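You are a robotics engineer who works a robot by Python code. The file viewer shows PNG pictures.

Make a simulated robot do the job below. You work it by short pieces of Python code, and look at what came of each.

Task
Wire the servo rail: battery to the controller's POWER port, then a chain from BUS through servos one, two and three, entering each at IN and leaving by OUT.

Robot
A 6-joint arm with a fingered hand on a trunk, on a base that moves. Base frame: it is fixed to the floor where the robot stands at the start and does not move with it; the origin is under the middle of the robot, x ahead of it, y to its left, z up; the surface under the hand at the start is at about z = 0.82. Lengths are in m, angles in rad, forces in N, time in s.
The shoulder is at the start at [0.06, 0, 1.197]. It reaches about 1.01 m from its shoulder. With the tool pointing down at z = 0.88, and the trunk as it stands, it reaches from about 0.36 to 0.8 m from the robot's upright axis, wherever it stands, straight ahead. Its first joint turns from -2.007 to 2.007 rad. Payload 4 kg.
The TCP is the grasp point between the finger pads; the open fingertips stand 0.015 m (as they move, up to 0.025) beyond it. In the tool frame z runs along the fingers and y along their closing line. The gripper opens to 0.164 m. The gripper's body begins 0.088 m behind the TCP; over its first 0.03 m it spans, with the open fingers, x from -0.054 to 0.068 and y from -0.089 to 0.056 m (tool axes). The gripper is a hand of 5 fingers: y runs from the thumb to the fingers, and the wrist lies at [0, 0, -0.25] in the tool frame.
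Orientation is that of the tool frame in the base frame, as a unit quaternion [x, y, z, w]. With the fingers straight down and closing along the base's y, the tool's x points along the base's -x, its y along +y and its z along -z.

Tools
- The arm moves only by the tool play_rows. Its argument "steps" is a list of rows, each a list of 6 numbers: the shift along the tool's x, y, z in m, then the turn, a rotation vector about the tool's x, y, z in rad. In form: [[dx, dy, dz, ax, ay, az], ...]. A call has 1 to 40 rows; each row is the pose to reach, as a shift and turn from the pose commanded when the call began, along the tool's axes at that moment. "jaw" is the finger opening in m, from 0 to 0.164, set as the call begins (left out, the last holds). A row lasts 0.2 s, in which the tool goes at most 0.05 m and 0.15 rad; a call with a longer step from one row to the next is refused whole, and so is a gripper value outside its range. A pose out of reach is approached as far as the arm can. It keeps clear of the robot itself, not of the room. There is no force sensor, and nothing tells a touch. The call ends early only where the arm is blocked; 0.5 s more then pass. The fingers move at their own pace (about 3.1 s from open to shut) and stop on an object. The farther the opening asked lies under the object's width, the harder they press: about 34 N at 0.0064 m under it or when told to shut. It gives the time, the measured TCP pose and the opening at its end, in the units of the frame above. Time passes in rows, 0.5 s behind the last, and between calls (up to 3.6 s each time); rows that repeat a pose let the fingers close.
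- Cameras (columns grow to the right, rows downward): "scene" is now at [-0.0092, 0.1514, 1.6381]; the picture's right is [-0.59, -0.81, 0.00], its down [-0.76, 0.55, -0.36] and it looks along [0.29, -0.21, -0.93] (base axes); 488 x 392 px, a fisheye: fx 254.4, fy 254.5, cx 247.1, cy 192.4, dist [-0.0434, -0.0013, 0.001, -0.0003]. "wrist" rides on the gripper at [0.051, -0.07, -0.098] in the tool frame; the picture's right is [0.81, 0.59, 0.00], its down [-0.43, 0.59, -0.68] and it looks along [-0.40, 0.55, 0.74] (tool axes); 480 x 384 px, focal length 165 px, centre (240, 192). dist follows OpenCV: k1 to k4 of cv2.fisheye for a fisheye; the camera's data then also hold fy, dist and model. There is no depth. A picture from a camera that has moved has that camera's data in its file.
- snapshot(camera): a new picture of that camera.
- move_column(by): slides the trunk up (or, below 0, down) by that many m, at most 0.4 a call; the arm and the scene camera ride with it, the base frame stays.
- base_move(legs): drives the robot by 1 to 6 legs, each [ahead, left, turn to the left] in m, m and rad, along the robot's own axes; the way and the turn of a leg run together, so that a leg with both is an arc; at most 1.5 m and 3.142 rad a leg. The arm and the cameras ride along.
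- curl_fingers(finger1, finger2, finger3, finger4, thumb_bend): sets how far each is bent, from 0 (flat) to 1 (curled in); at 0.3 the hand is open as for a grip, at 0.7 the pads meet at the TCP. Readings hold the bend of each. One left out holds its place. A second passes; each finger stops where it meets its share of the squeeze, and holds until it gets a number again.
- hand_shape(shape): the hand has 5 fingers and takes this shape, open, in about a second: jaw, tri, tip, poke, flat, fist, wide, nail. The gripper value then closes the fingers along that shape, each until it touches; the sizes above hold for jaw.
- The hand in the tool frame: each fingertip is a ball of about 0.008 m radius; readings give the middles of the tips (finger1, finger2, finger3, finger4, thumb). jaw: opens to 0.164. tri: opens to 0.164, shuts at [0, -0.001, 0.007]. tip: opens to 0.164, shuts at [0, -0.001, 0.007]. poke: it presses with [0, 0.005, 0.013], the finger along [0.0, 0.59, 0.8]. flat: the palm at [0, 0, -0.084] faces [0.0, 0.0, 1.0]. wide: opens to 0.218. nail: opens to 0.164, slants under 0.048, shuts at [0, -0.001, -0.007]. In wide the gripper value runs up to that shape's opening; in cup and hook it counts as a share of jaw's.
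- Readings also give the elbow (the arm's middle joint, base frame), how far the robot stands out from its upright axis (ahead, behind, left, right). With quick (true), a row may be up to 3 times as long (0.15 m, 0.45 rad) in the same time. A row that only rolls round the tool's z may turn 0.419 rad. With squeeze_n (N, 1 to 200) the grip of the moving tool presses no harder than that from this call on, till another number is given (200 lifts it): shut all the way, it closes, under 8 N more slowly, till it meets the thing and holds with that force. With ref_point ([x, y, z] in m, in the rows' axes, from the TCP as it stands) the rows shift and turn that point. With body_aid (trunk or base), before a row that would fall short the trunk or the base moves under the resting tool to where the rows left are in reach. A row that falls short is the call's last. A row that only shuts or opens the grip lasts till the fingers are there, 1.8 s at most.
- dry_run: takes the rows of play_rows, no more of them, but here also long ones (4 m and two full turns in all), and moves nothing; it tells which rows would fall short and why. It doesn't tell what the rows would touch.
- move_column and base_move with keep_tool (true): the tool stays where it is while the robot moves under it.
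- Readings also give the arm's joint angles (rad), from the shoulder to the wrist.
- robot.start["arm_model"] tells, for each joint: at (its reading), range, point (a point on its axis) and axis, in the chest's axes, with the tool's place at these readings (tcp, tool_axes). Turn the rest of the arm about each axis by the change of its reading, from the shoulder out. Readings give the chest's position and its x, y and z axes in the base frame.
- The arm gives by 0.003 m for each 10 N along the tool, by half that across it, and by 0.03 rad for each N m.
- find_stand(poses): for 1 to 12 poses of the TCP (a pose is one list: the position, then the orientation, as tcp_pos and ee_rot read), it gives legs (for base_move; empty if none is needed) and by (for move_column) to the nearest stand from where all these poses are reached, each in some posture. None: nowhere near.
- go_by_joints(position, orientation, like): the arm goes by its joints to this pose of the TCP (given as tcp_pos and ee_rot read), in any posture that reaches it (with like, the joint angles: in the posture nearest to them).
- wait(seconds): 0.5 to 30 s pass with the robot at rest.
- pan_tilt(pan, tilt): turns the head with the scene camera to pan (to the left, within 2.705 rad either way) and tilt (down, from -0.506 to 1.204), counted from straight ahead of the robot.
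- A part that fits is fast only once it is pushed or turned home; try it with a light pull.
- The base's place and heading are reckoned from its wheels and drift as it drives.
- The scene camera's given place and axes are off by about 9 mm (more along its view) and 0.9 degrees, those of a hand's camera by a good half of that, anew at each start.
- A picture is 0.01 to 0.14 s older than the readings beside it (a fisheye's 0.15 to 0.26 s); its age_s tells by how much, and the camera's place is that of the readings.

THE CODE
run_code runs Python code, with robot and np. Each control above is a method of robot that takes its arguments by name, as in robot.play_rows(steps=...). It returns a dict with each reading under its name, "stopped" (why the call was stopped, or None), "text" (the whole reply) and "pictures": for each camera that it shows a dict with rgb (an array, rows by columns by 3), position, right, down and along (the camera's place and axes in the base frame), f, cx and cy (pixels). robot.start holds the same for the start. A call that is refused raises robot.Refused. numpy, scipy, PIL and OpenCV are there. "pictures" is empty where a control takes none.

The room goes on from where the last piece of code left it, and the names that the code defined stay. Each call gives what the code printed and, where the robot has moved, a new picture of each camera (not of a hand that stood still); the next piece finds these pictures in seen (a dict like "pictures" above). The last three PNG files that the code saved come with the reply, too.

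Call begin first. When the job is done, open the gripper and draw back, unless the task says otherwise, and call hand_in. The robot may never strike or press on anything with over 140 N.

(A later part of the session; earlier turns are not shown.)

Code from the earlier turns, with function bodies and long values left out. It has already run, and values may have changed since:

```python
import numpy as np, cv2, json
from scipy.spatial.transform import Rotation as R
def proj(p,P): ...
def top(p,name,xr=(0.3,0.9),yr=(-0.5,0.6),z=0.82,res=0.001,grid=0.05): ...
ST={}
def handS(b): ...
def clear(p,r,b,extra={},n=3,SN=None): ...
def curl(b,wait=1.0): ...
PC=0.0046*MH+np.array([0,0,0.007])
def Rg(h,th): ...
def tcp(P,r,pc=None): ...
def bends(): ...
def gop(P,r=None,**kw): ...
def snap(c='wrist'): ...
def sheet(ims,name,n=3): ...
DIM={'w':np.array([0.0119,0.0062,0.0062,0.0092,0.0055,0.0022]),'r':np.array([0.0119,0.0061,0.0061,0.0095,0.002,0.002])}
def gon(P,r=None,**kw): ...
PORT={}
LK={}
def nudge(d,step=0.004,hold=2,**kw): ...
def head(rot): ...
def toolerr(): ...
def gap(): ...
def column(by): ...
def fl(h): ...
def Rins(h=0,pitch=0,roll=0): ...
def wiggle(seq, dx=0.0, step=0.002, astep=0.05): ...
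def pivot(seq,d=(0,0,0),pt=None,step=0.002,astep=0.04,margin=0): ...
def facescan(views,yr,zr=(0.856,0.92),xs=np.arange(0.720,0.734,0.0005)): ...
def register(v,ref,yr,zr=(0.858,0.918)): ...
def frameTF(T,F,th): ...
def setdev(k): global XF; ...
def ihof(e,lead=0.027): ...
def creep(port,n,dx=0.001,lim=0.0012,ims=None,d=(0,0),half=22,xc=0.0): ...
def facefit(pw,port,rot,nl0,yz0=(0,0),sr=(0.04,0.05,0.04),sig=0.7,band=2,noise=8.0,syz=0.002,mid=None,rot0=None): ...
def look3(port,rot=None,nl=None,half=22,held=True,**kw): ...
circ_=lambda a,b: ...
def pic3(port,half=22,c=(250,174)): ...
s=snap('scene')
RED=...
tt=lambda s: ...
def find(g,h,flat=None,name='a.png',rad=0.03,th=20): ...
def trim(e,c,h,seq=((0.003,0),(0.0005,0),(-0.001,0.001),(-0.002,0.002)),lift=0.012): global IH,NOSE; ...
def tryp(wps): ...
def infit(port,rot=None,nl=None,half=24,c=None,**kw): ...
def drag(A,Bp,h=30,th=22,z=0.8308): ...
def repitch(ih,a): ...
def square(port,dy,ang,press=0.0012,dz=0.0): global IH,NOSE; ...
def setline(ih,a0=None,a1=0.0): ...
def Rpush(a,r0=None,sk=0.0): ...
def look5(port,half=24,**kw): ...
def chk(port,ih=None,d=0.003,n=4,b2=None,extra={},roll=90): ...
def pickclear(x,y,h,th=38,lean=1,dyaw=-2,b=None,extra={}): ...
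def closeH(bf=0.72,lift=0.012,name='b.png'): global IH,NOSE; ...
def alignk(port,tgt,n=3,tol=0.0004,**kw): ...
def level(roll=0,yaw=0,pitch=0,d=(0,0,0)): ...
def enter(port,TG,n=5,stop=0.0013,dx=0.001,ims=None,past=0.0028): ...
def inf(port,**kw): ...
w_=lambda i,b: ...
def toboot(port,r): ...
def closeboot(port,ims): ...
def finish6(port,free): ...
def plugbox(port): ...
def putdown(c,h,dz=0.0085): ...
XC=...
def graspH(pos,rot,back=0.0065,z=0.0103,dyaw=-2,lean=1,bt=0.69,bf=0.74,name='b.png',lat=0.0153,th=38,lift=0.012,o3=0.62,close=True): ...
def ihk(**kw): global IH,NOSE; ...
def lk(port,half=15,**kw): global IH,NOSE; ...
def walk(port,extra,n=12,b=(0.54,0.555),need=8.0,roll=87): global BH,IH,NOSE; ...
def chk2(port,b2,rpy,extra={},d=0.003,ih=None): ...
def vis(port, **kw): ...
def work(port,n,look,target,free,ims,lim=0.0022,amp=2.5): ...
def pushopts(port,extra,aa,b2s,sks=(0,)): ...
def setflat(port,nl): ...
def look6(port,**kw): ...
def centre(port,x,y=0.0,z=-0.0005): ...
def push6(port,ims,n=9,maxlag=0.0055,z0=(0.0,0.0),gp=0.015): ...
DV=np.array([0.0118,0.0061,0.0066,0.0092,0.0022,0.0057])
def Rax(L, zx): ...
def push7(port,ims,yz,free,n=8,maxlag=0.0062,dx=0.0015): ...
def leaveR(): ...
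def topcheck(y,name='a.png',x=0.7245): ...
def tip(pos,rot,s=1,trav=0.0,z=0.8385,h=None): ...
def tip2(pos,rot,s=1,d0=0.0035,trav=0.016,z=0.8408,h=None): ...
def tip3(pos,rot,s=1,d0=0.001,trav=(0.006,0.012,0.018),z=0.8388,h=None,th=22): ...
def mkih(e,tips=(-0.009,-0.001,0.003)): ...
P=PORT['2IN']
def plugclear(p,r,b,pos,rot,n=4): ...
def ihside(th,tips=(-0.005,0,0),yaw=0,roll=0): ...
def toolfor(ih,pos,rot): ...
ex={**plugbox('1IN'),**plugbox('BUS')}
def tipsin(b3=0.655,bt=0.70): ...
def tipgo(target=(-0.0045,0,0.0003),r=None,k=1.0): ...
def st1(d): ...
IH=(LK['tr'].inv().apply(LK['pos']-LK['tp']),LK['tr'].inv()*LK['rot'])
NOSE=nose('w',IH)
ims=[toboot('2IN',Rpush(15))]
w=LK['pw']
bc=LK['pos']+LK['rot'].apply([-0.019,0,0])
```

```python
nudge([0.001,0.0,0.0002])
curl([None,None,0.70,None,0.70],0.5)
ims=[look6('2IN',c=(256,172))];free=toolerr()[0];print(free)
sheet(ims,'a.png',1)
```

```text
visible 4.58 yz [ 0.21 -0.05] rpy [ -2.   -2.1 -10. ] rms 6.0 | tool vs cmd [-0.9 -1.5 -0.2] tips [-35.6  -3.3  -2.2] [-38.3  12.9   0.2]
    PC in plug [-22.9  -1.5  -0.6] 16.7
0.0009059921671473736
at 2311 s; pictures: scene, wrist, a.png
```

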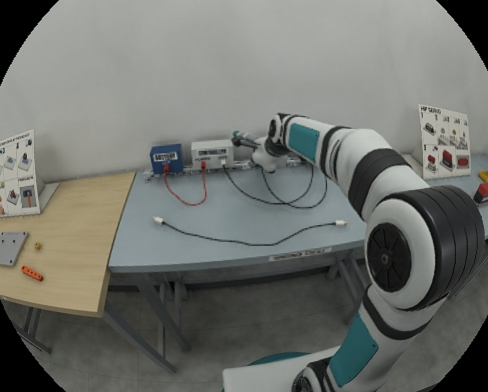

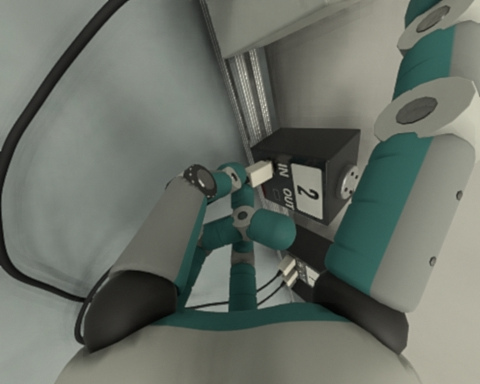

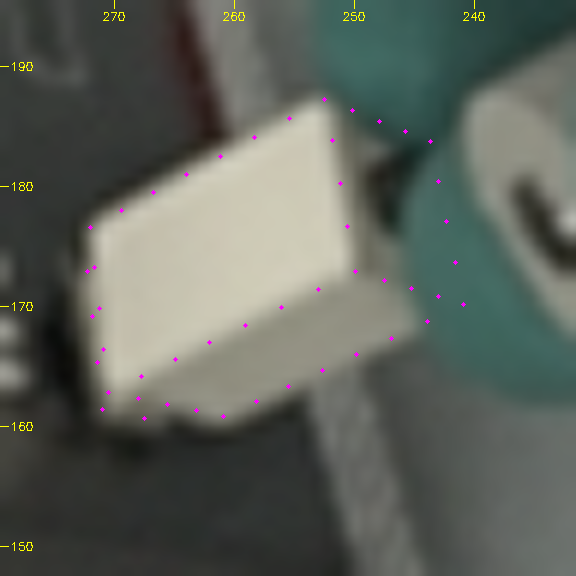

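```python
ims=[]
nudge([0.0005,-0.0022,0.0004]);nudge([0.0005,-0.002,0.0003]);ims.append(look6('2IN',c=(256,172)))
push7('2IN',ims,(0.0,0.0),0.001,n=4,maxlag=0.0062)
sheet(ims[-3:],'a.png',3)
```

```text
visible 4.87 yz [0.12 0.05] rpy [-1.5 -0.1 -3.5] rms 6.5 | tool vs cmd [-1.2 -0.8  0.5] tips [-33.5  -7.4   0.5] [-36.9   8.6   1.9]
    PC in plug [-21.5  -0.3  -0.6] 16.4
visible 5.14 yz [0.1  0.08] rpy [-1.3  0.1 -3. ] rms 6.5 | tool vs cmd [-2.1 -1.4  0.4] tips [-35.1  -8.8   0.3] [-36.3   7.7   1.2]
    PC in plug [-20.6  -0.9  -1.5] 16.6
visible 5.14 yz [0.12 0.03] rpy [-1.3 -0.3 -3.8] rms 7.1 | tool vs cmd [-2.6 -1.6  0.8] tips [-33.8  -9.4  -2. ] [-36.7   8.5   1. ]
    PC in plug [-19.7  -1.3  -1.2] 18.4
visible 5.22 yz [ 0.29 -0.11] rpy [-2.2 -2.8 -8.2] rms 6.9 | tool vs cmd [-2.7 -1.9  0.4] tips [-35.5  -5.6  -2.2] [-34.7  11.6  -0. ]
    PC in plug [-17.9  -4.1   0.1] 17.4
visible 4.45 yz [ 0.21 -0.01] rpy [-1.8 -1.  -3.8] rms 8.5 | tool vs cmd [-3.4 -1.7  1. ] tips [-32.7  -9.9  -0.8] [-33.7   7.6   2.2]
    PC in plug [-18.1  -2.1   0.2] 17.8
at 2317 s; pictures: scene, wrist, a.png
```

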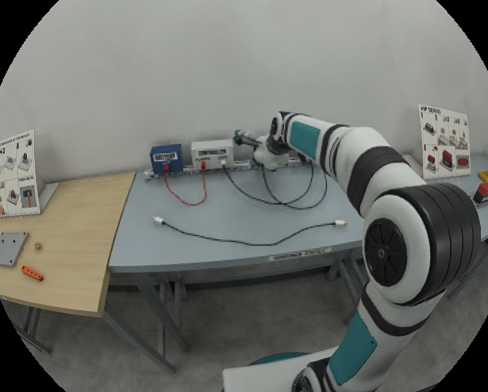

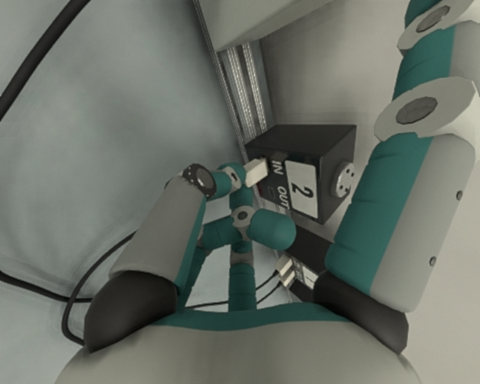

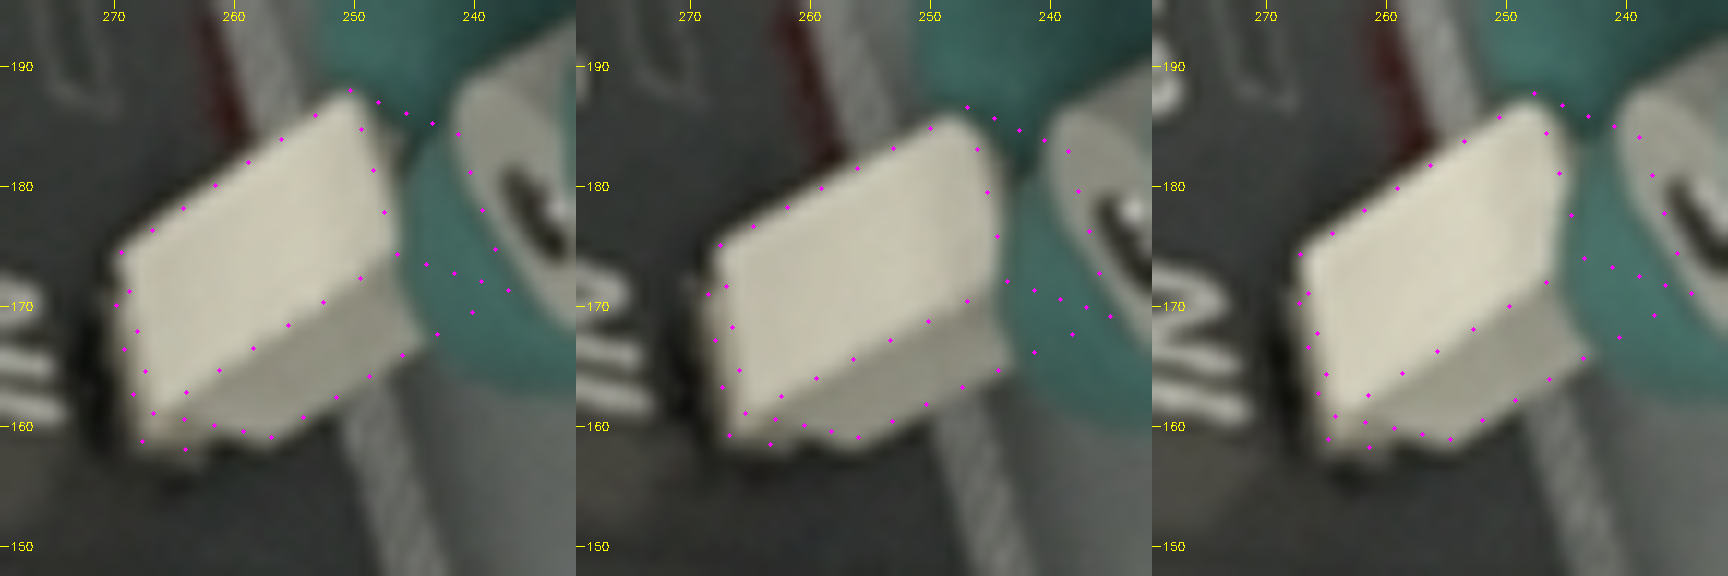

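```python
ims=[]
push7('2IN',ims,(-0.0005,0.0003),0.0005,n=5,maxlag=0.0065)
sheet(ims[-3:],'a.png',3);print(toolerr(),clear(LK['tp'],LK['tr'],bends(),n=3))
```

```text
visible 2.39 yz [ 0.22 -0.12] rpy [-2.8 -2.  -5.2] rms 6.3 | tool vs cmd [-2.9 -1.8  1.5] tips [-31.5  -7.7  -0.6] [-31.6   8.8   1.7]
    PC in plug [-18.   -2.6   1. ] 16.7
visible 0.61 yz [ 0.14 -0.07] rpy [-2.5 -0.4 -2.5] rms 6.2 | tool vs cmd [-3.5 -2.2  1.8] tips [-28.9  -9.2  -0.1] [-29.7   6.4   2.6]
    PC in plug [-19.   -1.8   0.4] 15.8
visible 0.53 yz [ 0.17 -0.09] rpy [-2.6 -1.2 -4.6] rms 6.8 | tool vs cmd [-3.1 -2.5  1.8] tips [-28.9  -8.8  -0.5] [-29.8   7.5   1.8]
    PC in plug [-17.   -2.7   0.3] 16.4
visible 0.49 yz [ 0.25 -0.15] rpy [-2.5 -0.6 -4.2] rms 6.2 | tool vs cmd [-5.7 -1.6  3. ] tips [-28.6  -8.4  -0.2] [-30.1   7.1   3.1]
    PC in plug [-18.3  -1.7   1.1] 16.0
visible 0.57 yz [ 0.24 -0.15] rpy [-1.6 -1.  -3.3] rms 6.0 | tool vs cmd [-6.2 -3.2  2.3] tips [-28.9  -9.3  -0.8] [-29.2   7.7   2.1]
    PC in plug [-17.2  -2.7  -0. ] 17.2
[-0.005  -0.0024  0.0017] [(np.float64(18.4), 's2', 'f2.2'), (np.float64(28.3), 'ctl', 'f1.2'), (np.float64(30.8), 'wall', 'f2.2')]
at 2322 s; pictures: scene, wrist, a.png
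```

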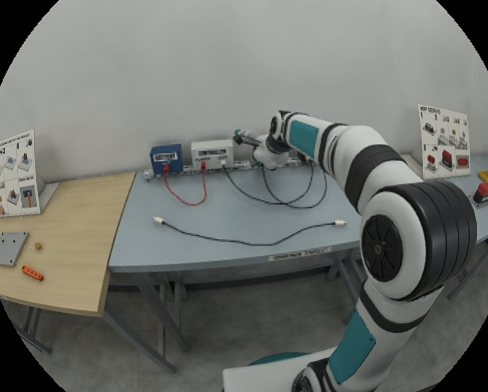

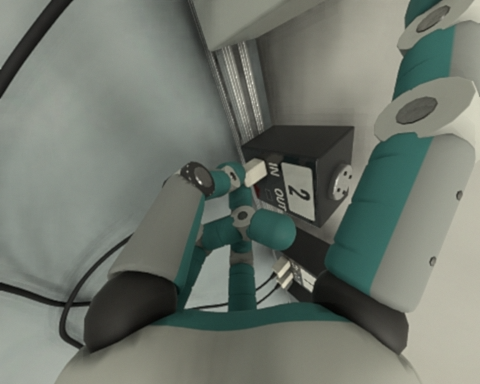

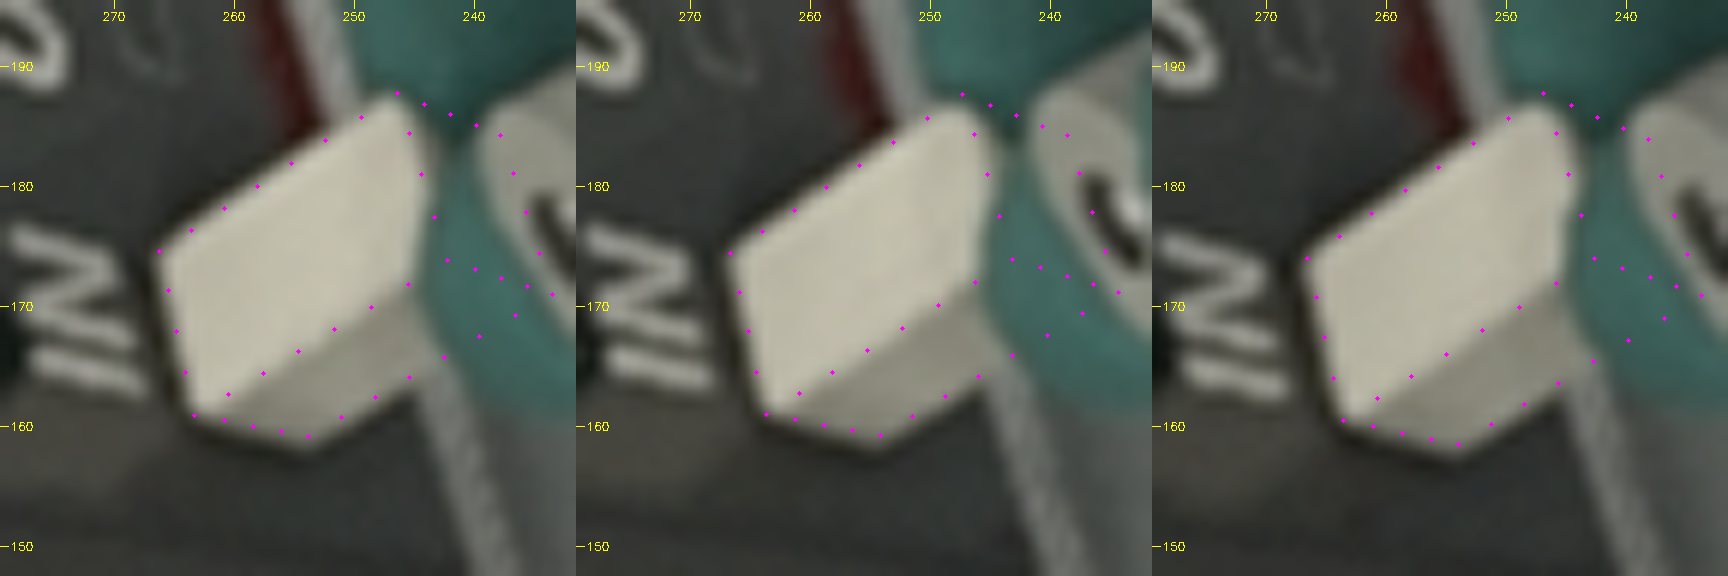

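```python
nudge([-0.0062,0.0005,-0.0008],step=0.003)
curl([None,None,0.6,None,0.655],0)
nudge([-0.008,0,0.006],step=0.005,hold=0)
nudge([-0.03,0,0.05],step=0.015,hold=0)
nudge([-0.03,0,0.02],step=0.015,hold=0)
curl([None,0.61,None,None,None],0.5)
topcheck(0.01)
```

```text
mid cam [ 0.7247 -0.0104  1.0176]
at 2332 s; pictures: scene, wrist, a.png
```

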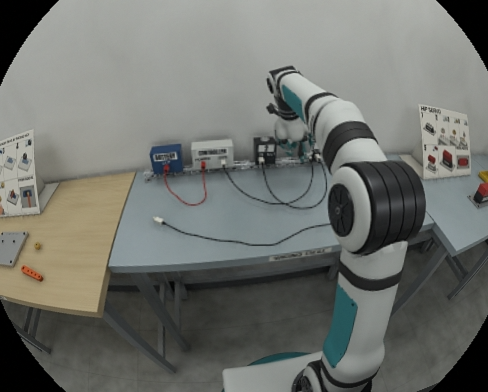

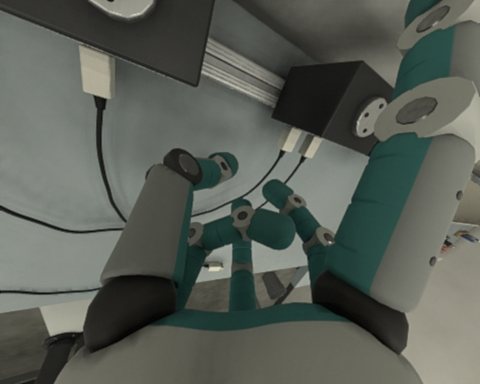

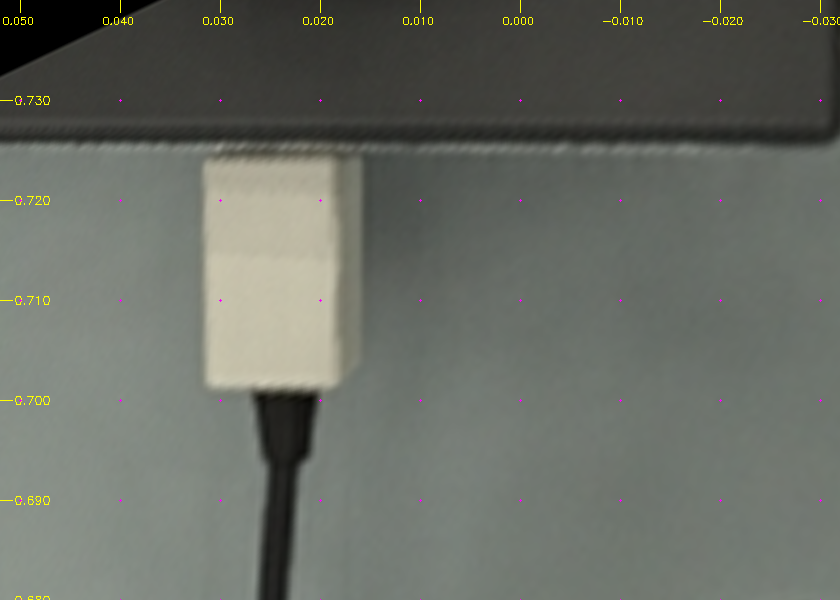

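```python
gop([0.62,-0.05,1.0],Rg(-20,15),quiet=True)
column(0.1)
s=snap('scene');top(s,'a.png',xr=(0.35,0.8),yr=(-0.45,0.45),z=0.823,res=0.0007,grid=0.05)
DIM['w']=DV;BH=[0,0.55,0.655,1,0.71];ih0=mkih((12,7,4),(-0.011,0,0.003))
EX={**XC,**plugbox('1IN'),**plugbox('2IN'),**plugbox('1OUT')};print(XC)
for b2 in (0.45,0.5,0.55,0.6,0.635):
    print(b2,chk2('2OUT',b2,(87,1,0),EX,d=0.005,ih=ih0),chk2('2OUT',b2,(87,1,0),{},d=0.005,ih=ih0))
```

```text
Traceback (most recent call last):
  File "code418", line 1, in <module>
    gop([0.62,-0.05,1.0],Rg(-20,15),quiet=True)
    ~~~^^^^^^^^^^^^^^^^^^^^^^^^^^^^^^^^^^^^^^^^
  File "code21", line 15, in gop
    return go(tcp(P,r),r,**kw)
  File "code4", line 48, in go
    return path([(ST['cp'] if p is None else p,ST['cR'] if r is None else r)],**kw)
  File "code23", line 9, in path
    if 'every row is in reach' not in t: raise RuntimeError(t)
                                         ^^^^^^^^^^^^^^^^^^^^^
RuntimeError: would fall short: row 3, 4 (row 3: joint 5 at its end (1 is at the shoulder); short by 0.024 m and 0.122 rad; the last pose is in reach with the trunk moved by 0.05 m; with body_aid the robot looks for a place from which the rows are in reach)
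fingertips at the last pose, as now bent (base frame): [[0.836, 0.08, 1.043], [0.767, -0.002, 1.007], [0.736, -0.012, 0.999], [0.753, 0.015, 1.059], [0.742, 0.032, 1.0]]
at 2332 s; pictures: scene, wrist
```

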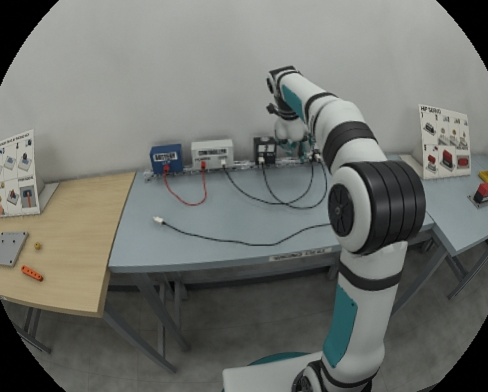

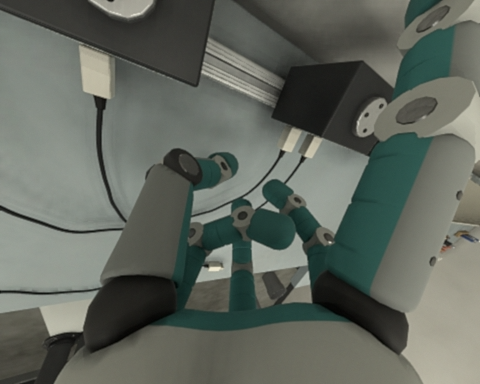

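```python
nudge([-0.04,0,0.02],step=0.02,hold=0)
column(0.1)
gop([0.62,-0.2,0.97],Rg(-20,15),quiet=True)
s=snap('scene');top(s,'a.png',xr=(0.35,0.8),yr=(-0.45,0.45),z=0.823,res=0.0007,grid=0.05)
DIM['w']=DV;BH=[0,0.55,0.655,1,0.71];ih0=mkih((12,7,4),(-0.011,0,0.003))
EX={**XC,**plugbox('1IN'),**plugbox('2IN'),**plugbox('1OUT')};print(XC)
for b2 in (0.45,0.5,0.55,0.6,0.635):
    print(b2,chk2('2OUT',b2,(87,1,0),EX,d=0.005,ih=ih0),chk2('2OUT',b2,(87,1,0),{},d=0.005,ih=ih0))
```

```text
chest [0.1366, -0.1255, 0.8817] []
t 2335.7 p [ 0.6313 -0.0738  0.9363] err [ 0.0001 -0.      0.0005] rerr [0. 0. 0.] w 0.0998 stop None J [0.007, 0.194, 0.0, 1.597, -0.318, 1.115, 2.229]
{'1IN': ([0.69, -0.143, 0.86], [0.726, -0.128, 0.877]), 'C1': ([0.66, -0.138, 0.845], [0.69, -0.124, 0.87]), 'C2': ([0.62, -0.132, 0.82], [0.66, -0.112, 0.855]), 'C3': ([0.58, -0.12, 0.82], [0.62, -0.09, 0.835])}
0.45 [(-6.9, 'C2', 'palm'), (-3.2, 'rail', 'f2.2'), (-2.3, '1INc', 'f2.0')] [(-3.2, 'rail', 'f2.2'), (6.2, 'table', 'f3.0'), (14.0, 's1', 'f2.0')]
0.5 [(-6.9, 'C2', 'palm'), (-2.3, '1INc', 'f2.0'), (-1.0, 'C1', 'f2.0')] [(3.0, 'rail', 'f2.2'), (6.2, 'table', 'f3.0'), (14.9, 's1', 'f2.0')]
0.55 [(-6.9, 'C2', 'palm'), (-2.3, '1INc', 'f2.0'), (-1.0, 'C1', 'f2.0')] [(6.2, 'table', 'f3.0'), (8.8, 's2', 'f2.2'), (10.3, 'rail', 'f2.2')]
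0.6 [(-6.9, 'C2', 'palm'), (-2.3, '1INc', 'f2.0'), (-1.0, 'C1', 'f2.0')] [(4.8, 's2', 'f2.2'), (6.2, 'table', 'f3.0'), (15.5, 'rail', 'f2.1')]
0.635 [(-6.9, 'C2', 'palm'), (-2.3, '1INc', 'f2.0'), (-1.0, 'C1', 'f2.0')] [(4.9, 's2', 'f2.2'), (6.2, 'table', 'f3.0'), (20.5, 'rail', 'f2.1')]
at 2337 s; pictures: scene, wrist, a.png
```

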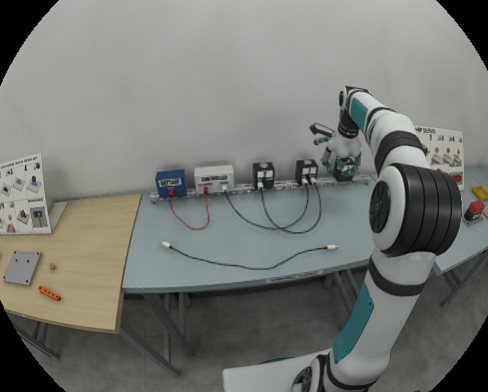

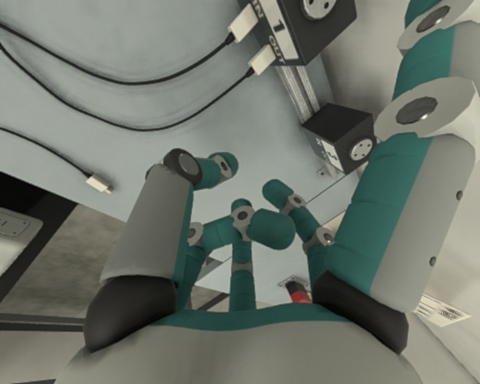

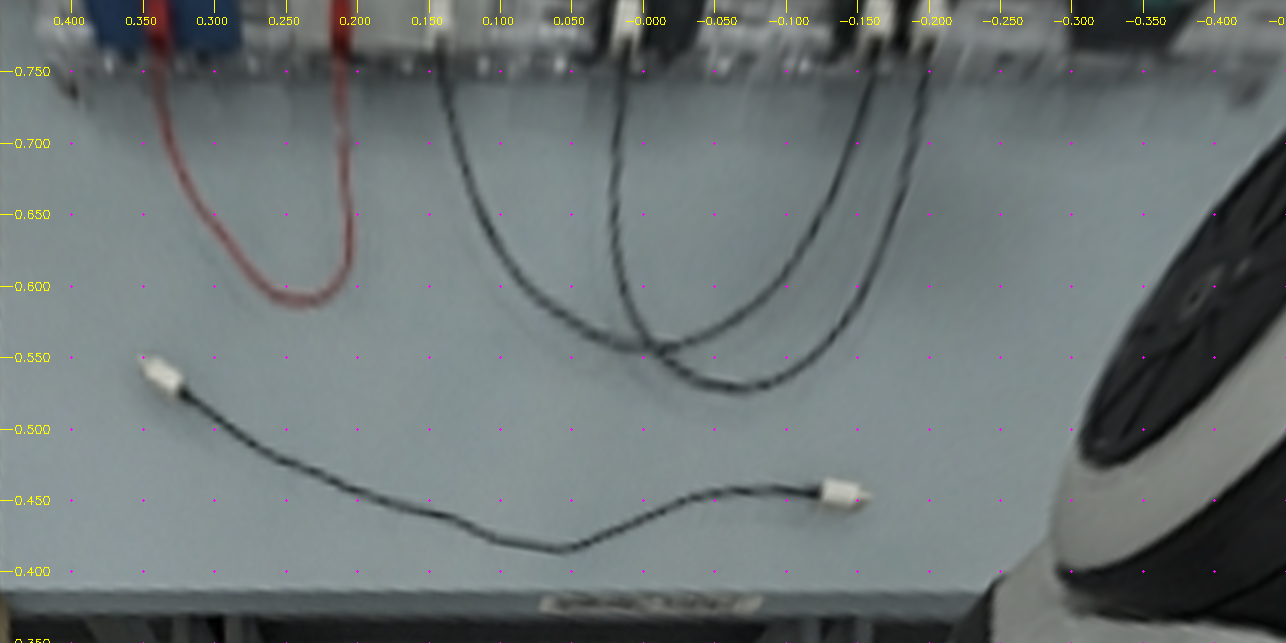

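```python
print(RED,pickclear(0.53,0.33,55,extra=RED))
gop([0.55,0.1,0.97],Rg(20,20),quiet=True)
gop([0.52,0.32,0.92],Rg(55,20),quiet=True)
pos,rot=find([0.53,0.333],55)
print(pickclear(pos[0],pos[1],head(rot),extra=RED,b=[0,0.55,0.6,1,0.715]))
```

```text
{'redplug': ([0.704, 0.2036, 0.8627], [0.728, 0.216, 0.875]), 'redboot': ([0.685, 0.207, 0.86], [0.704, 0.213, 0.872]), 'redcab': ([0.64, 0.207, 0.84], [0.685, 0.213, 0.866])} (102.2, 'redcab', 'f3.0')
[(0.247, False), (0.247, False), (0.247, False), (0.397, True), (0.397, True), (0.397, True)]
on edge [0.5234 0.3356 0.8274] 56.7
(109.2, 'redcab', 'f3.0')
at 2344 s; pictures: scene, wrist, a.png
```

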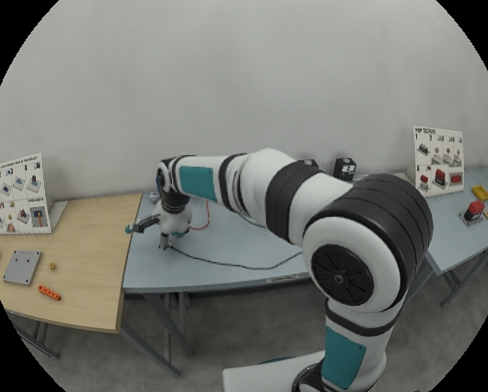

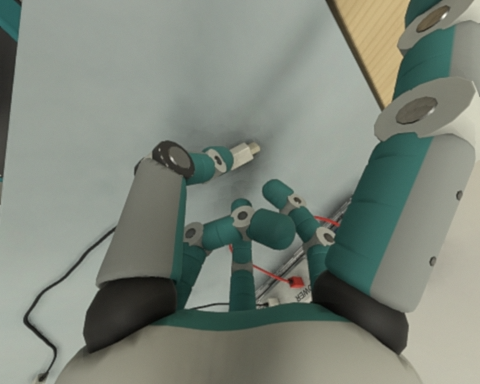

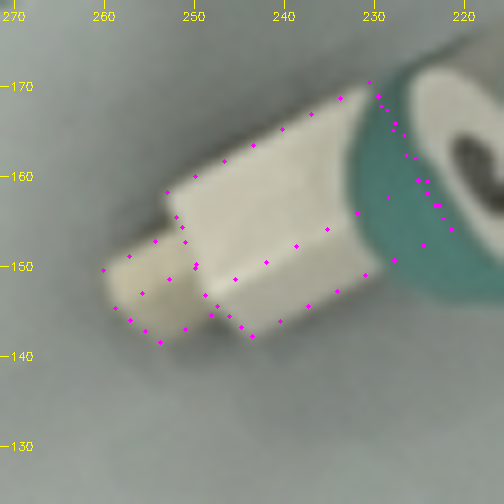

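```python
curl([None,0.55,None,None,None],0.5)
graspH(pos,rot,back=0.0062,lean=1,bt=0.715,bf=0.72,o3=0.6,th=40,z=0.0104,lift=0)
print(ST['r']['bend'],ST['r']['fingertips'])
```

```text
clear [(np.float64(9.3), 'table', 'f5.1'), (np.float64(173.2), 'bat', 'f2.1')]
track err [ 3.4721 -1.2119  0.054 ] [2.2112 0.4513 0.2758]
err [-1.7813  0.4071  0.2526] tips [-7.3 16.7 10.1] [ -9.1 -15.8  10.4] [0.0, 0.55, 0.6, 1.0, 0.69] 32.5 [-0.6 -6.   5.2]
thumb moved; raised [-5.7 18.3 10.1] [ -7.6 -14.2  10.4] [0.0, 0.55, 0.6, 1.0, 0.69] 32.5 [-0.6 -6.   5.2]
plug moved [0.0428 0.2967 0.4037]
[0.0, 0.55, 0.6, 1.0, 0.69] [[0.1115, -0.036, -0.011], [0.0235, 0.0311, 0.007], [-0.0169, 0.0221, 0.007], [0.0204, 0.0053, -0.0464], [-0.0006, -0.006, 0.0052]]
at 2353 s; pictures: scene, wrist, b.png
```

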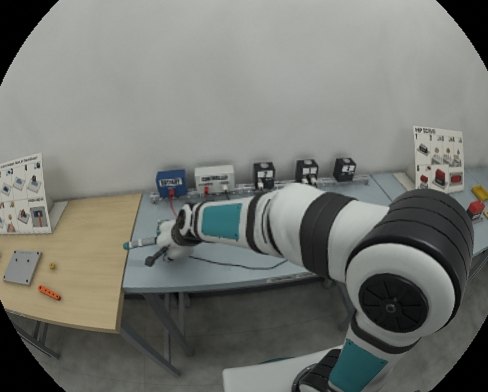

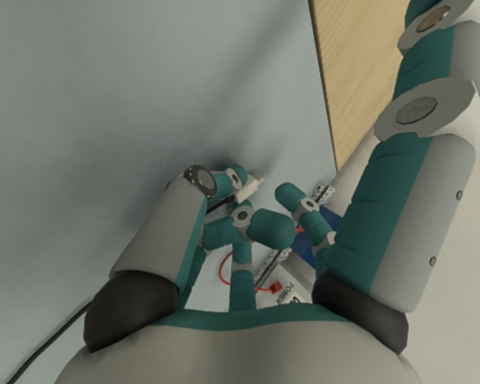

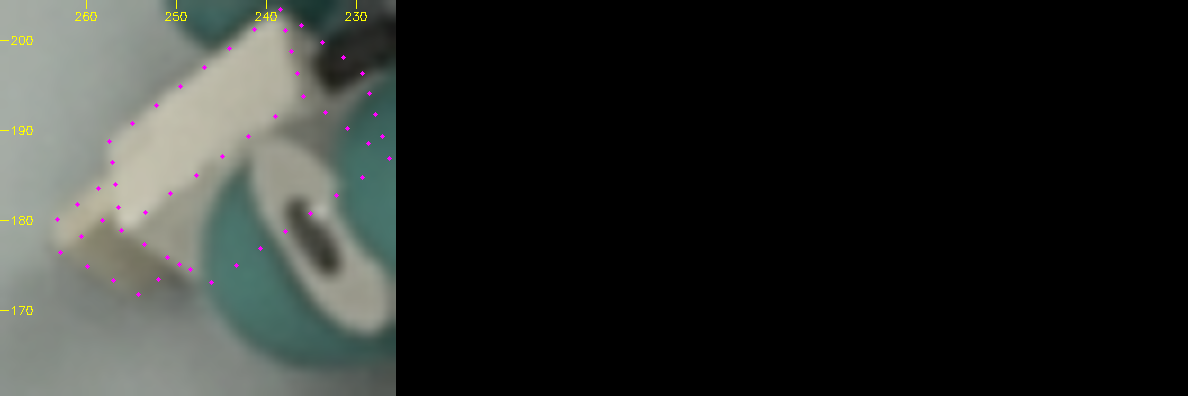

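```python
f_,l_=fl(head(rot));nudge(-0.002*l_,margin=-5)
closeH(0.72,0);print(ST['r']['bend'],ST['r']['fingertips'])
```

```text
tips [-6.5 14.6 11.8] [-3.2 -9.1  9.6] [0.0, 0.55, 0.63, 1.0, 0.7] 24.0
closed [0.5188 0.3415 0.8277] [-5.7  1.7 59.4]
[0.0, 0.55, 0.63, 1.0, 0.7] [[0.1115, -0.036, -0.011], [0.0235, 0.0311, 0.007], [-0.0103, 0.0149, 0.0127], [0.0204, 0.0053, -0.0464], [0.0, -0.006, 0.0069]]
at 2356 s; pictures: scene, wrist, b.png
```

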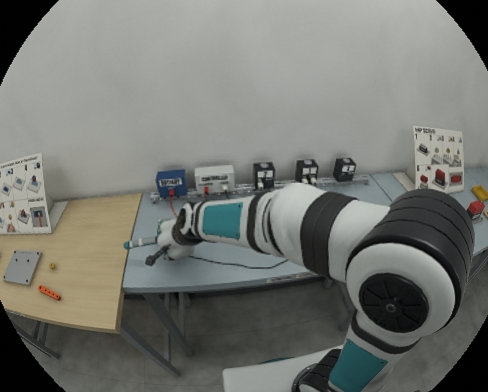

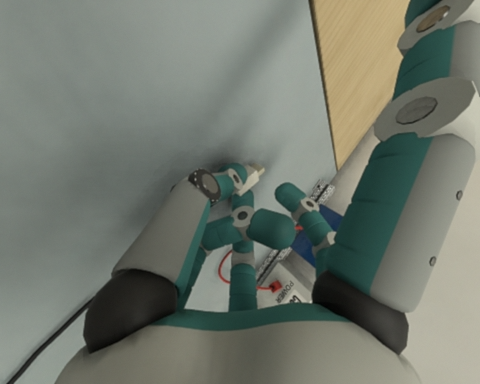

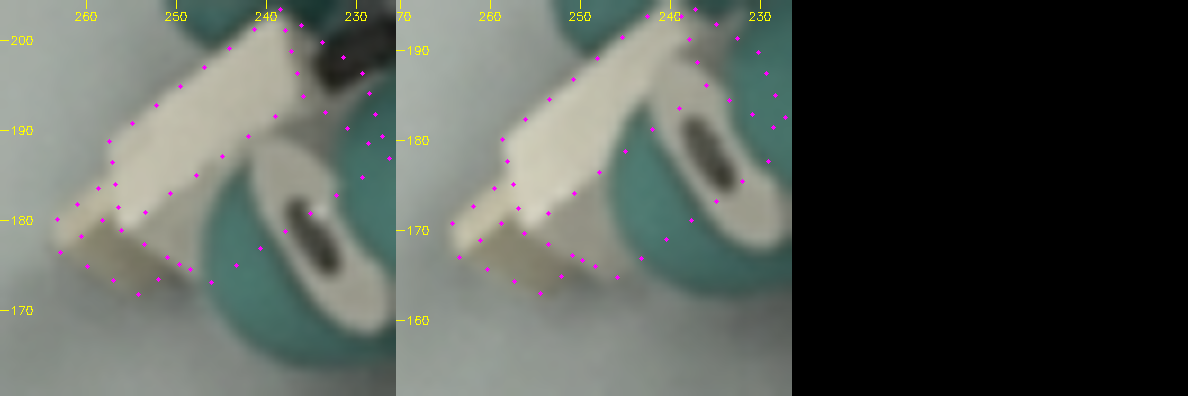

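```python
nudge([0,0,0.007],margin=-5)
ims=[ihk(),ihk()]
nudge([0,0,0.012],step=0.006,margin=-5);ims.append(ihk())
BH=bends()
for rpy in [(87,1,0),(84,1,0)]: print(rpy,chk2('2OUT',0.55,rpy,{},d=0.005),chk2('2OUT',0.55,rpy,EX,d=0.005))
sheet(ims,'a.png',3)
```

```text
in hand: tips in plug [-8.  -1.4  4.9] line [-2.3  5.4] rpy [7.6 5.3 0.3] nose [30.9 -4.1 -8.5] rms 6.9 gap 24.6
      [0.0, 0.55, 0.62, 1.0, 0.7] [-10.   15.9  11.8   0.   -6.    6.9]
in hand: tips in plug [-8.  -1.3  4.9] line [-2.7  5.3] rpy [ 7.6  5.7 -0.2] nose [30.9 -4.4 -8.7] rms 6.7 gap 24.6
      [0.0, 0.55, 0.62, 1.0, 0.7] [-10.   15.9  11.8   0.   -6.    6.9]
in hand: tips in plug [-8.2 -0.8  5.6] line [-2.2  3.9] rpy [9.1 4.9 0.2] nose [31.1 -4.5 -9. ] rms 6.3 gap 24.6
      [0.0, 0.55, 0.62, 1.0, 0.7] [-10.   15.9  11.8   0.   -6.    6.9]
(87, 1, 0) [(1.6, 'table', 'f3.0'), (5.8, 'rail', 'f2.1'), (9.6, 's2', 'f2.2')] [(-14.2, 'C2', 'palm'), (-10.0, '1INc', 'f2.0'), (-8.9, 'C1', 'f2.0')]
(84, 1, 0) [(4.1, 'table', 'f3.0'), (8.2, 'rail', 'f2.1'), (10.2, 's2', 'f2.2')] [(-11.1, 'C2', 'palm'), (-8.7, '1INc', 'palm'), (-8.4, 'C1', 'palm')]
at 2358 s; pictures: scene, wrist, a.png
```

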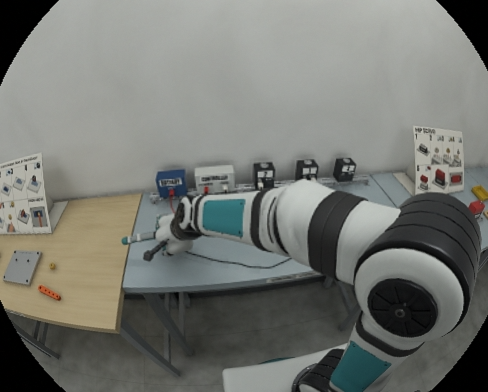

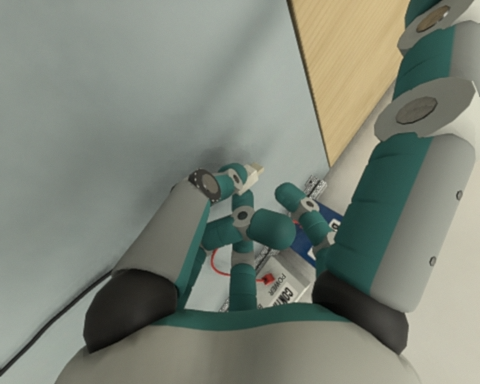

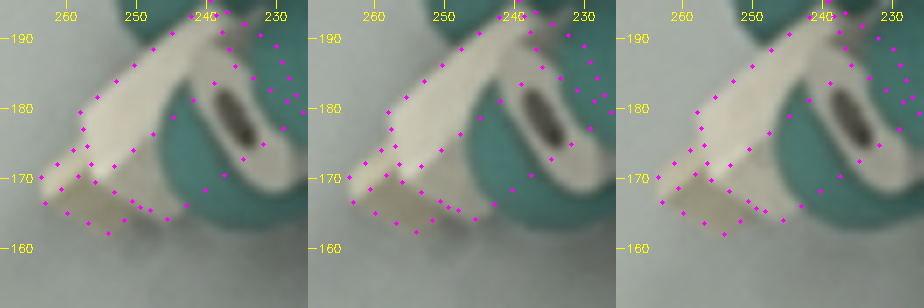

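```python
PB={'1INp':([0.692,-0.1425,0.861],[0.726,-0.128,0.876]),**plugbox('2IN')}
Cpath=np.array([[0.692,-0.135],[0.67,-0.132],[0.635,-0.118],[0.595,-0.092],[0.565,-0.055],[0.552,-0.01]])
Cp=np.vstack([np.linspace(a,b,8) for a,b in zip(Cpath[:-1],Cpath[1:])])
def under(port,rpy,d=0.005):
    r=R.from_euler('xyz',rpy,degrees=True)*IH[1].inv();p=tcp(PORT[port]+[d,0,-0.0013],r,NOSE);S,N=handS(BH);C=r.apply(S[:,:3])+p;out=[]
    for c in Cp:
        h=np.linalg.norm(C[:,:2]-c,axis=1);m=h<S[:,3]
        out.append(np.min(C[m,2]-np.sqrt(S[m,3]**2-h[m]**2)) if m.any() else 9)
    out=np.array(out);return ((out[::3]-0.82)*1000).clip(0,99).round()
for rpy in [(87,1,0),(84,1,0),(84,1,-4),(83,3,-4),(85,3,-3)]:
    print(rpy,chk2('2OUT',0.55,rpy,PB,d=0.005),under('2OUT',rpy))
```

```text
(87, 1, 0) [(1.6, 'table', 'f3.0'), (5.8, 'rail', 'f2.1'), (6.2, '1INp', 'f2.0')] [99. 99. 51. 38. 25. 22. 18. 23. 32. 58. 99. 99. 99. 99.]
(84, 1, 0) [(4.1, 'table', 'f3.0'), (6.1, '1INp', 'f2.0'), (8.2, 'rail', 'f2.1')] [99. 99. 57. 44. 30. 27. 23. 27. 37. 60. 99. 99. 99. 99.]
(84, 1, -4) [(4.1, 'table', 'f3.0'), (9.8, 's2', 'f2.2'), (11.0, 'rail', 'f2.1')] [99. 99. 99. 59. 38. 28. 25. 29. 31. 45. 99. 99. 99. 99.]
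(83, 3, -4) [(7.6, 'table', 'f3.0'), (10.0, 's2', 'f2.2'), (12.0, '1INp', 'f2.0')] [99. 99. 99. 63. 43. 33. 31. 34. 37. 52. 99. 99. 99. 99.]
(85, 3, -3) [(5.9, 'table', 'f3.0'), (9.7, 's2', 'f2.2'), (10.1, 'rail', 'f2.1')] [99. 99. 82. 56. 38. 28. 26. 30. 35. 54. 99. 99. 99. 99.]
at 2358 s; pictures: none, as the robot has not moved
```

```python
ims=[]
def via(Pn,h,p,ro,**k):
    r=Rins(h,p,ro);gon(np.array(Pn),r,step=0.012,astep=0.07,quiet=True,**k)
via([0.55,0.32,0.87],50,0,0)
via([0.585,0.21,0.895],30,0,10,hold=1);ims.append(ihk())
via([0.63,0.09,0.915],10,5,30,hold=1);ims.append(ihk())
sheet(ims,'a.png',2)
s=snap('scene');top(s,'b.png',xr=(0.35,0.8),yr=(-0.45,0.45),z=0.823,res=0.001,grid=0.05)
```

```text
in hand: tips in plug [-8.1 -0.6  5.5] line [-1.4  2.8] rpy [10.3  4.3  0.9] nose [31.1 -4.2 -8.6] rms 5.9 gap 24.6
      [0.0, 0.55, 0.62, 1.0, 0.7] [-10.   15.9  11.8   0.   -6.    6.9]
in hand: tips in plug [-8.3 -0.3  5.5] line [-1.4  1. ] rpy [12.   4.4  0.9] nose [31.3 -4.4 -8.7] rms 6.2 gap 24.6
      [0.0, 0.55, 0.62, 1.0, 0.7] [-10.   15.9  11.8   0.   -6.    6.9]
at 2365 s; pictures: scene, wrist, a.png, b.png
```

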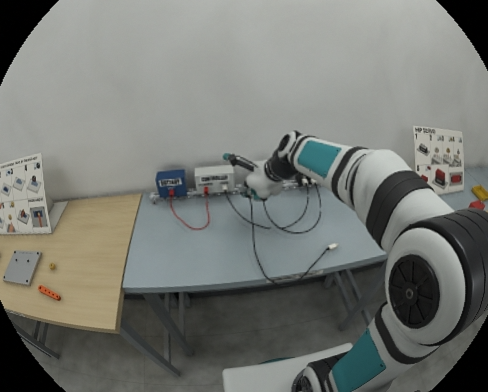

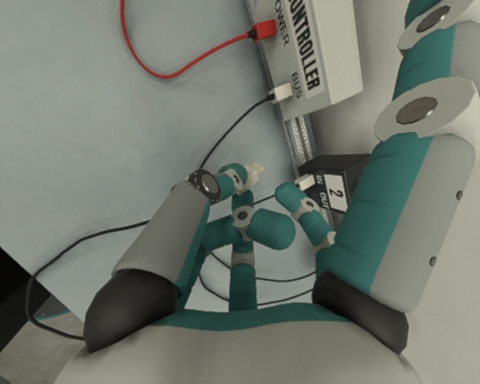

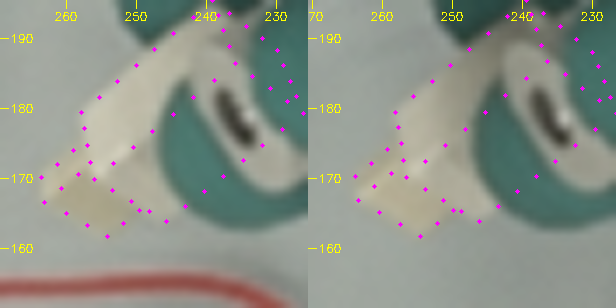

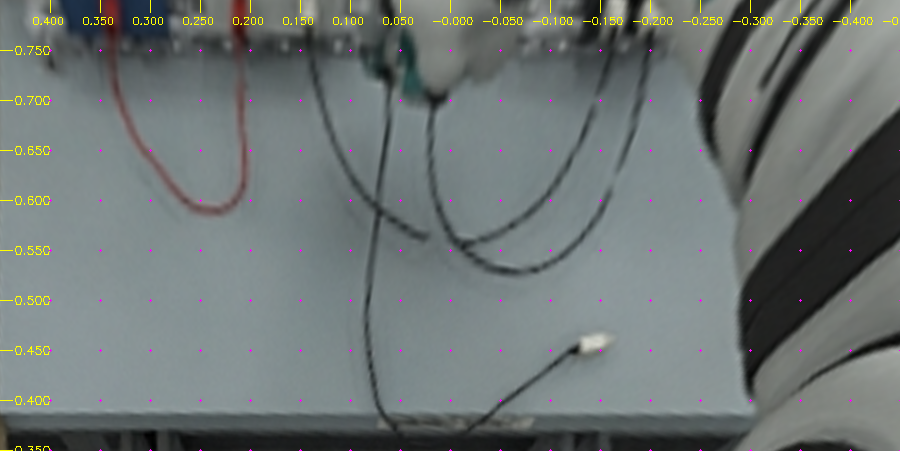

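```python
P=PORT['2OUT'];ims=[]
via([0.675,0.03,0.92],0,10,50)
via([0.69,-0.008,0.895],-3,6,75,hold=1);ims.append(ihk())
via(P+[-0.025,0.002,0.006],-3,3,83,hold=2,margin=2)
LK['c']=(255,168);ims.append(cv2.resize(lk('2OUT',half=20),(308,308)))
BH=bends()
for rpy in [(87,1,-2),(85,2,-3)]: print(rpy,chk2('2OUT',0.55,rpy,PB,d=0.005),under('2OUT',rpy))
sheet(ims,'a.png',2)
```

```text
in hand: tips in plug [-7.4 -1.1  5.2] line [ 0.  -2.5] rpy [15.7  1.8  1.8] nose [30.7 -2.9 -6.8] rms 7.1 gap 24.6
      [0.0, 0.55, 0.62, 1.0, 0.7] [-10.   15.9  11.8   0.   -6.    6.9]
e -23.2 2.2 4.9 | ray 25.1 -40.7 | rpy 83.4 2.5 -2.9 | lag 0.4 -1.2 1.6 | tips -7.3 -1.0 5.2 gap 24.6 th -6.0 6.9 cmdx 668.9
(87, 1, -2) [(6.5, '1INp', 'f2.0'), (8.7, 'table', 'f3.0'), (9.1, 's2', 'f2.2')] [99. 99. 64. 51. 39. 36. 33. 38. 47. 70. 99. 99. 99. 99.]
(85, 2, -3) [(8.8, '1INp', 'f2.0'), (9.4, 's2', 'f2.2'), (11.8, 'table', 'f3.0')] [99. 99. 73. 60. 46. 43. 38. 42. 52. 70. 99. 99. 99. 99.]
at 2370 s; pictures: scene, wrist, a.png
```

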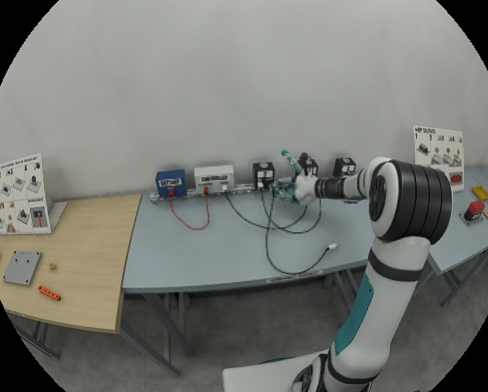

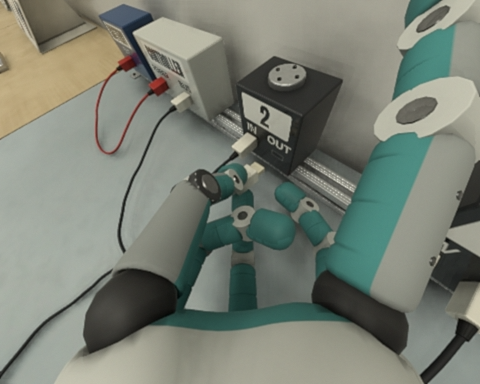

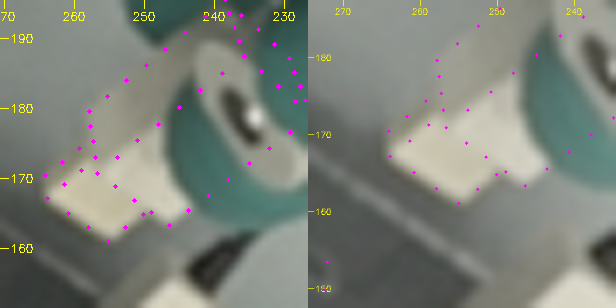

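```python
def tm():
    t=LK['q']['tips'];m=LK['tp']+LK['tr'].apply((t[2]+t[4])/2)-P;N=LK['tp']+LK['tr'].apply(NOSE)-P
    print('      tipsmid',(m*1000).round(1),'nose raw',(N*1000).round(1),ST['r']['bend'])
TG=np.array([0.001,0.001,-0.0028]);ims=[]
e=LK['e']-TG;level(roll=87,pitch=1,yaw=-2,d=(0.012,-e[1],-e[2]*0.7));ims.append(lk('2OUT'));tm()
e=LK['e']-TG;level(roll=87,pitch=1,yaw=-2,d=(-0.006-e[0],-e[1],-e[2]*0.8));ims.append(lk('2OUT'));tm()
sheet(ims,'a.png',2)
```

```text
e -12.0 1.5 0.1 | ray 14.2 -21.4 | rpy 86.4 0.9 -1.8 | lag -0.4 -0.7 1.9 | tips -7.2 -1.2 4.9 gap 24.6 th -6.0 6.9 cmdx 680.8
      tipsmid [-41.9  -4.2   2.5] nose raw [-13.6  -0.2   2.9] [0.0, 0.55, 0.62, 1.0, 0.7]
e -5.2 1.5 -2.8 | ray 7.1 -12.1 | rpy 86.9 1.0 -2.2 | lag -0.5 -0.2 1.2 | tips -7.1 -1.5 4.8 gap 24.6 th -6.0 6.9 cmdx 687.7
      tipsmid [-35.2  -4.1  -0.5] nose raw [-6.9 -0.4  0.2] [0.0, 0.55, 0.62, 1.0, 0.7]
at 2372 s; pictures: scene, wrist, a.png
```

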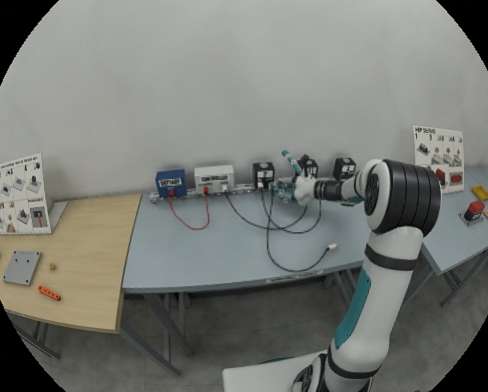

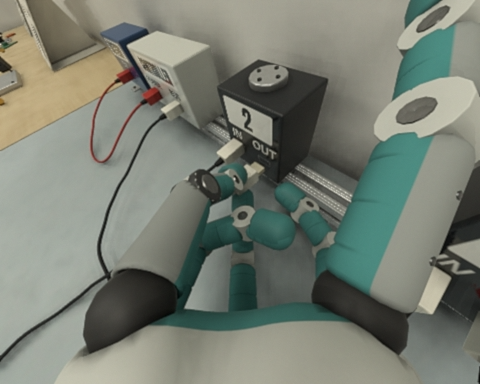

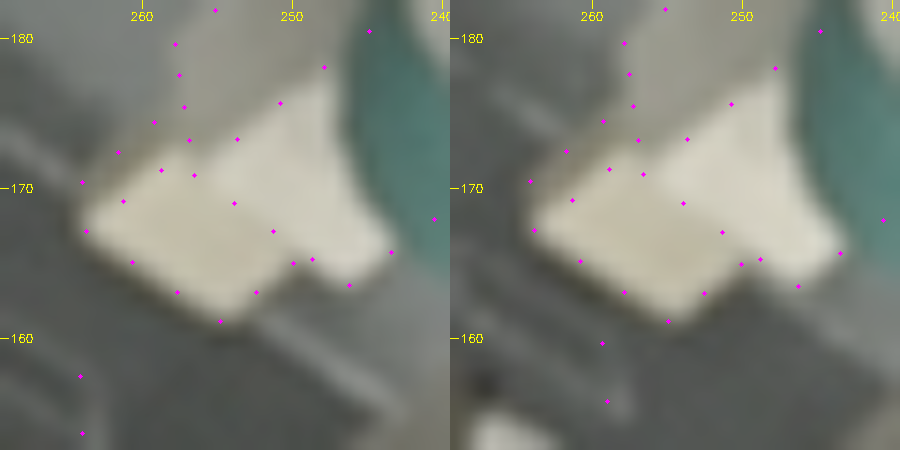

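```python
TG=np.array([0.001,0.001,-0.0023]);ims=[]
nudge([0.002,-0.0003,0.0004]);lk('2OUT')
enter('2OUT',TG,n=6,ims=ims);tm()
sheet(ims,'a.png',3)
```

```text
e -3.3 0.2 -2.2 | ray 3.8 -8.2 | rpy 86.5 0.5 -2.5 | lag -0.5 -1.0 1.1 | tips -6.9 -1.7 4.6 gap 24.6 th -6.0 6.9 cmdx 689.7
e -2.2 0.7 -2.8 | ray 3.1 -6.7 | rpy 86.7 0.9 -2.9 | lag -0.4 -0.9 0.7 | tips -6.9 -1.8 4.7 gap 24.6 th -6.0 6.9 cmdx 690.7
e -0.3 1.5 -2.6 | ray 1.8 -3.2 | rpy 86.7 1.9 -2.8 | lag 0.4 -0.6 1.0 | tips -6.9 -1.8 4.8 gap 24.6 th -6.0 6.9 cmdx 691.7
e -0.3 1.7 -2.4 | ray 2.0 -2.9 | rpy 86.7 2.0 -1.3 | lag -0.6 -0.4 1.1 | tips -7.0 -1.9 4.4 gap 24.6 th -6.0 6.9 cmdx 692.7
e 0.6 0.7 -2.6 | ray 0.1 -1.6 | rpy 86.7 2.2 -1.5 | lag -0.1 -0.9 0.9 | tips -7.1 -1.9 4.5 gap 24.6 th -6.0 6.9 cmdx 692.9
e 1.2 1.0 -2.9 | ray -0.2 -0.8 | rpy 86.7 2.7 -1.6 | lag -0.3 -0.9 0.7 | tips -7.1 -1.7 4.8 gap 24.6 th -6.0 6.9 cmdx 693.9
e 1.7 1.5 -3.4 | ray -0.4 -0.3 | rpy 87.4 4.2 -0.6 | lag -0.5 -0.8 0.8 | tips -7.3 -1.6 4.3 gap 24.2 th -6.0 6.9 cmdx 694.9
      tipsmid [-28.3  -4.4   0.4] nose raw [ 0.  -0.3 -0.3] [0.0, 0.55, 0.62, 1.0, 0.7]
at 2377 s; pictures: scene, wrist, a.png
```

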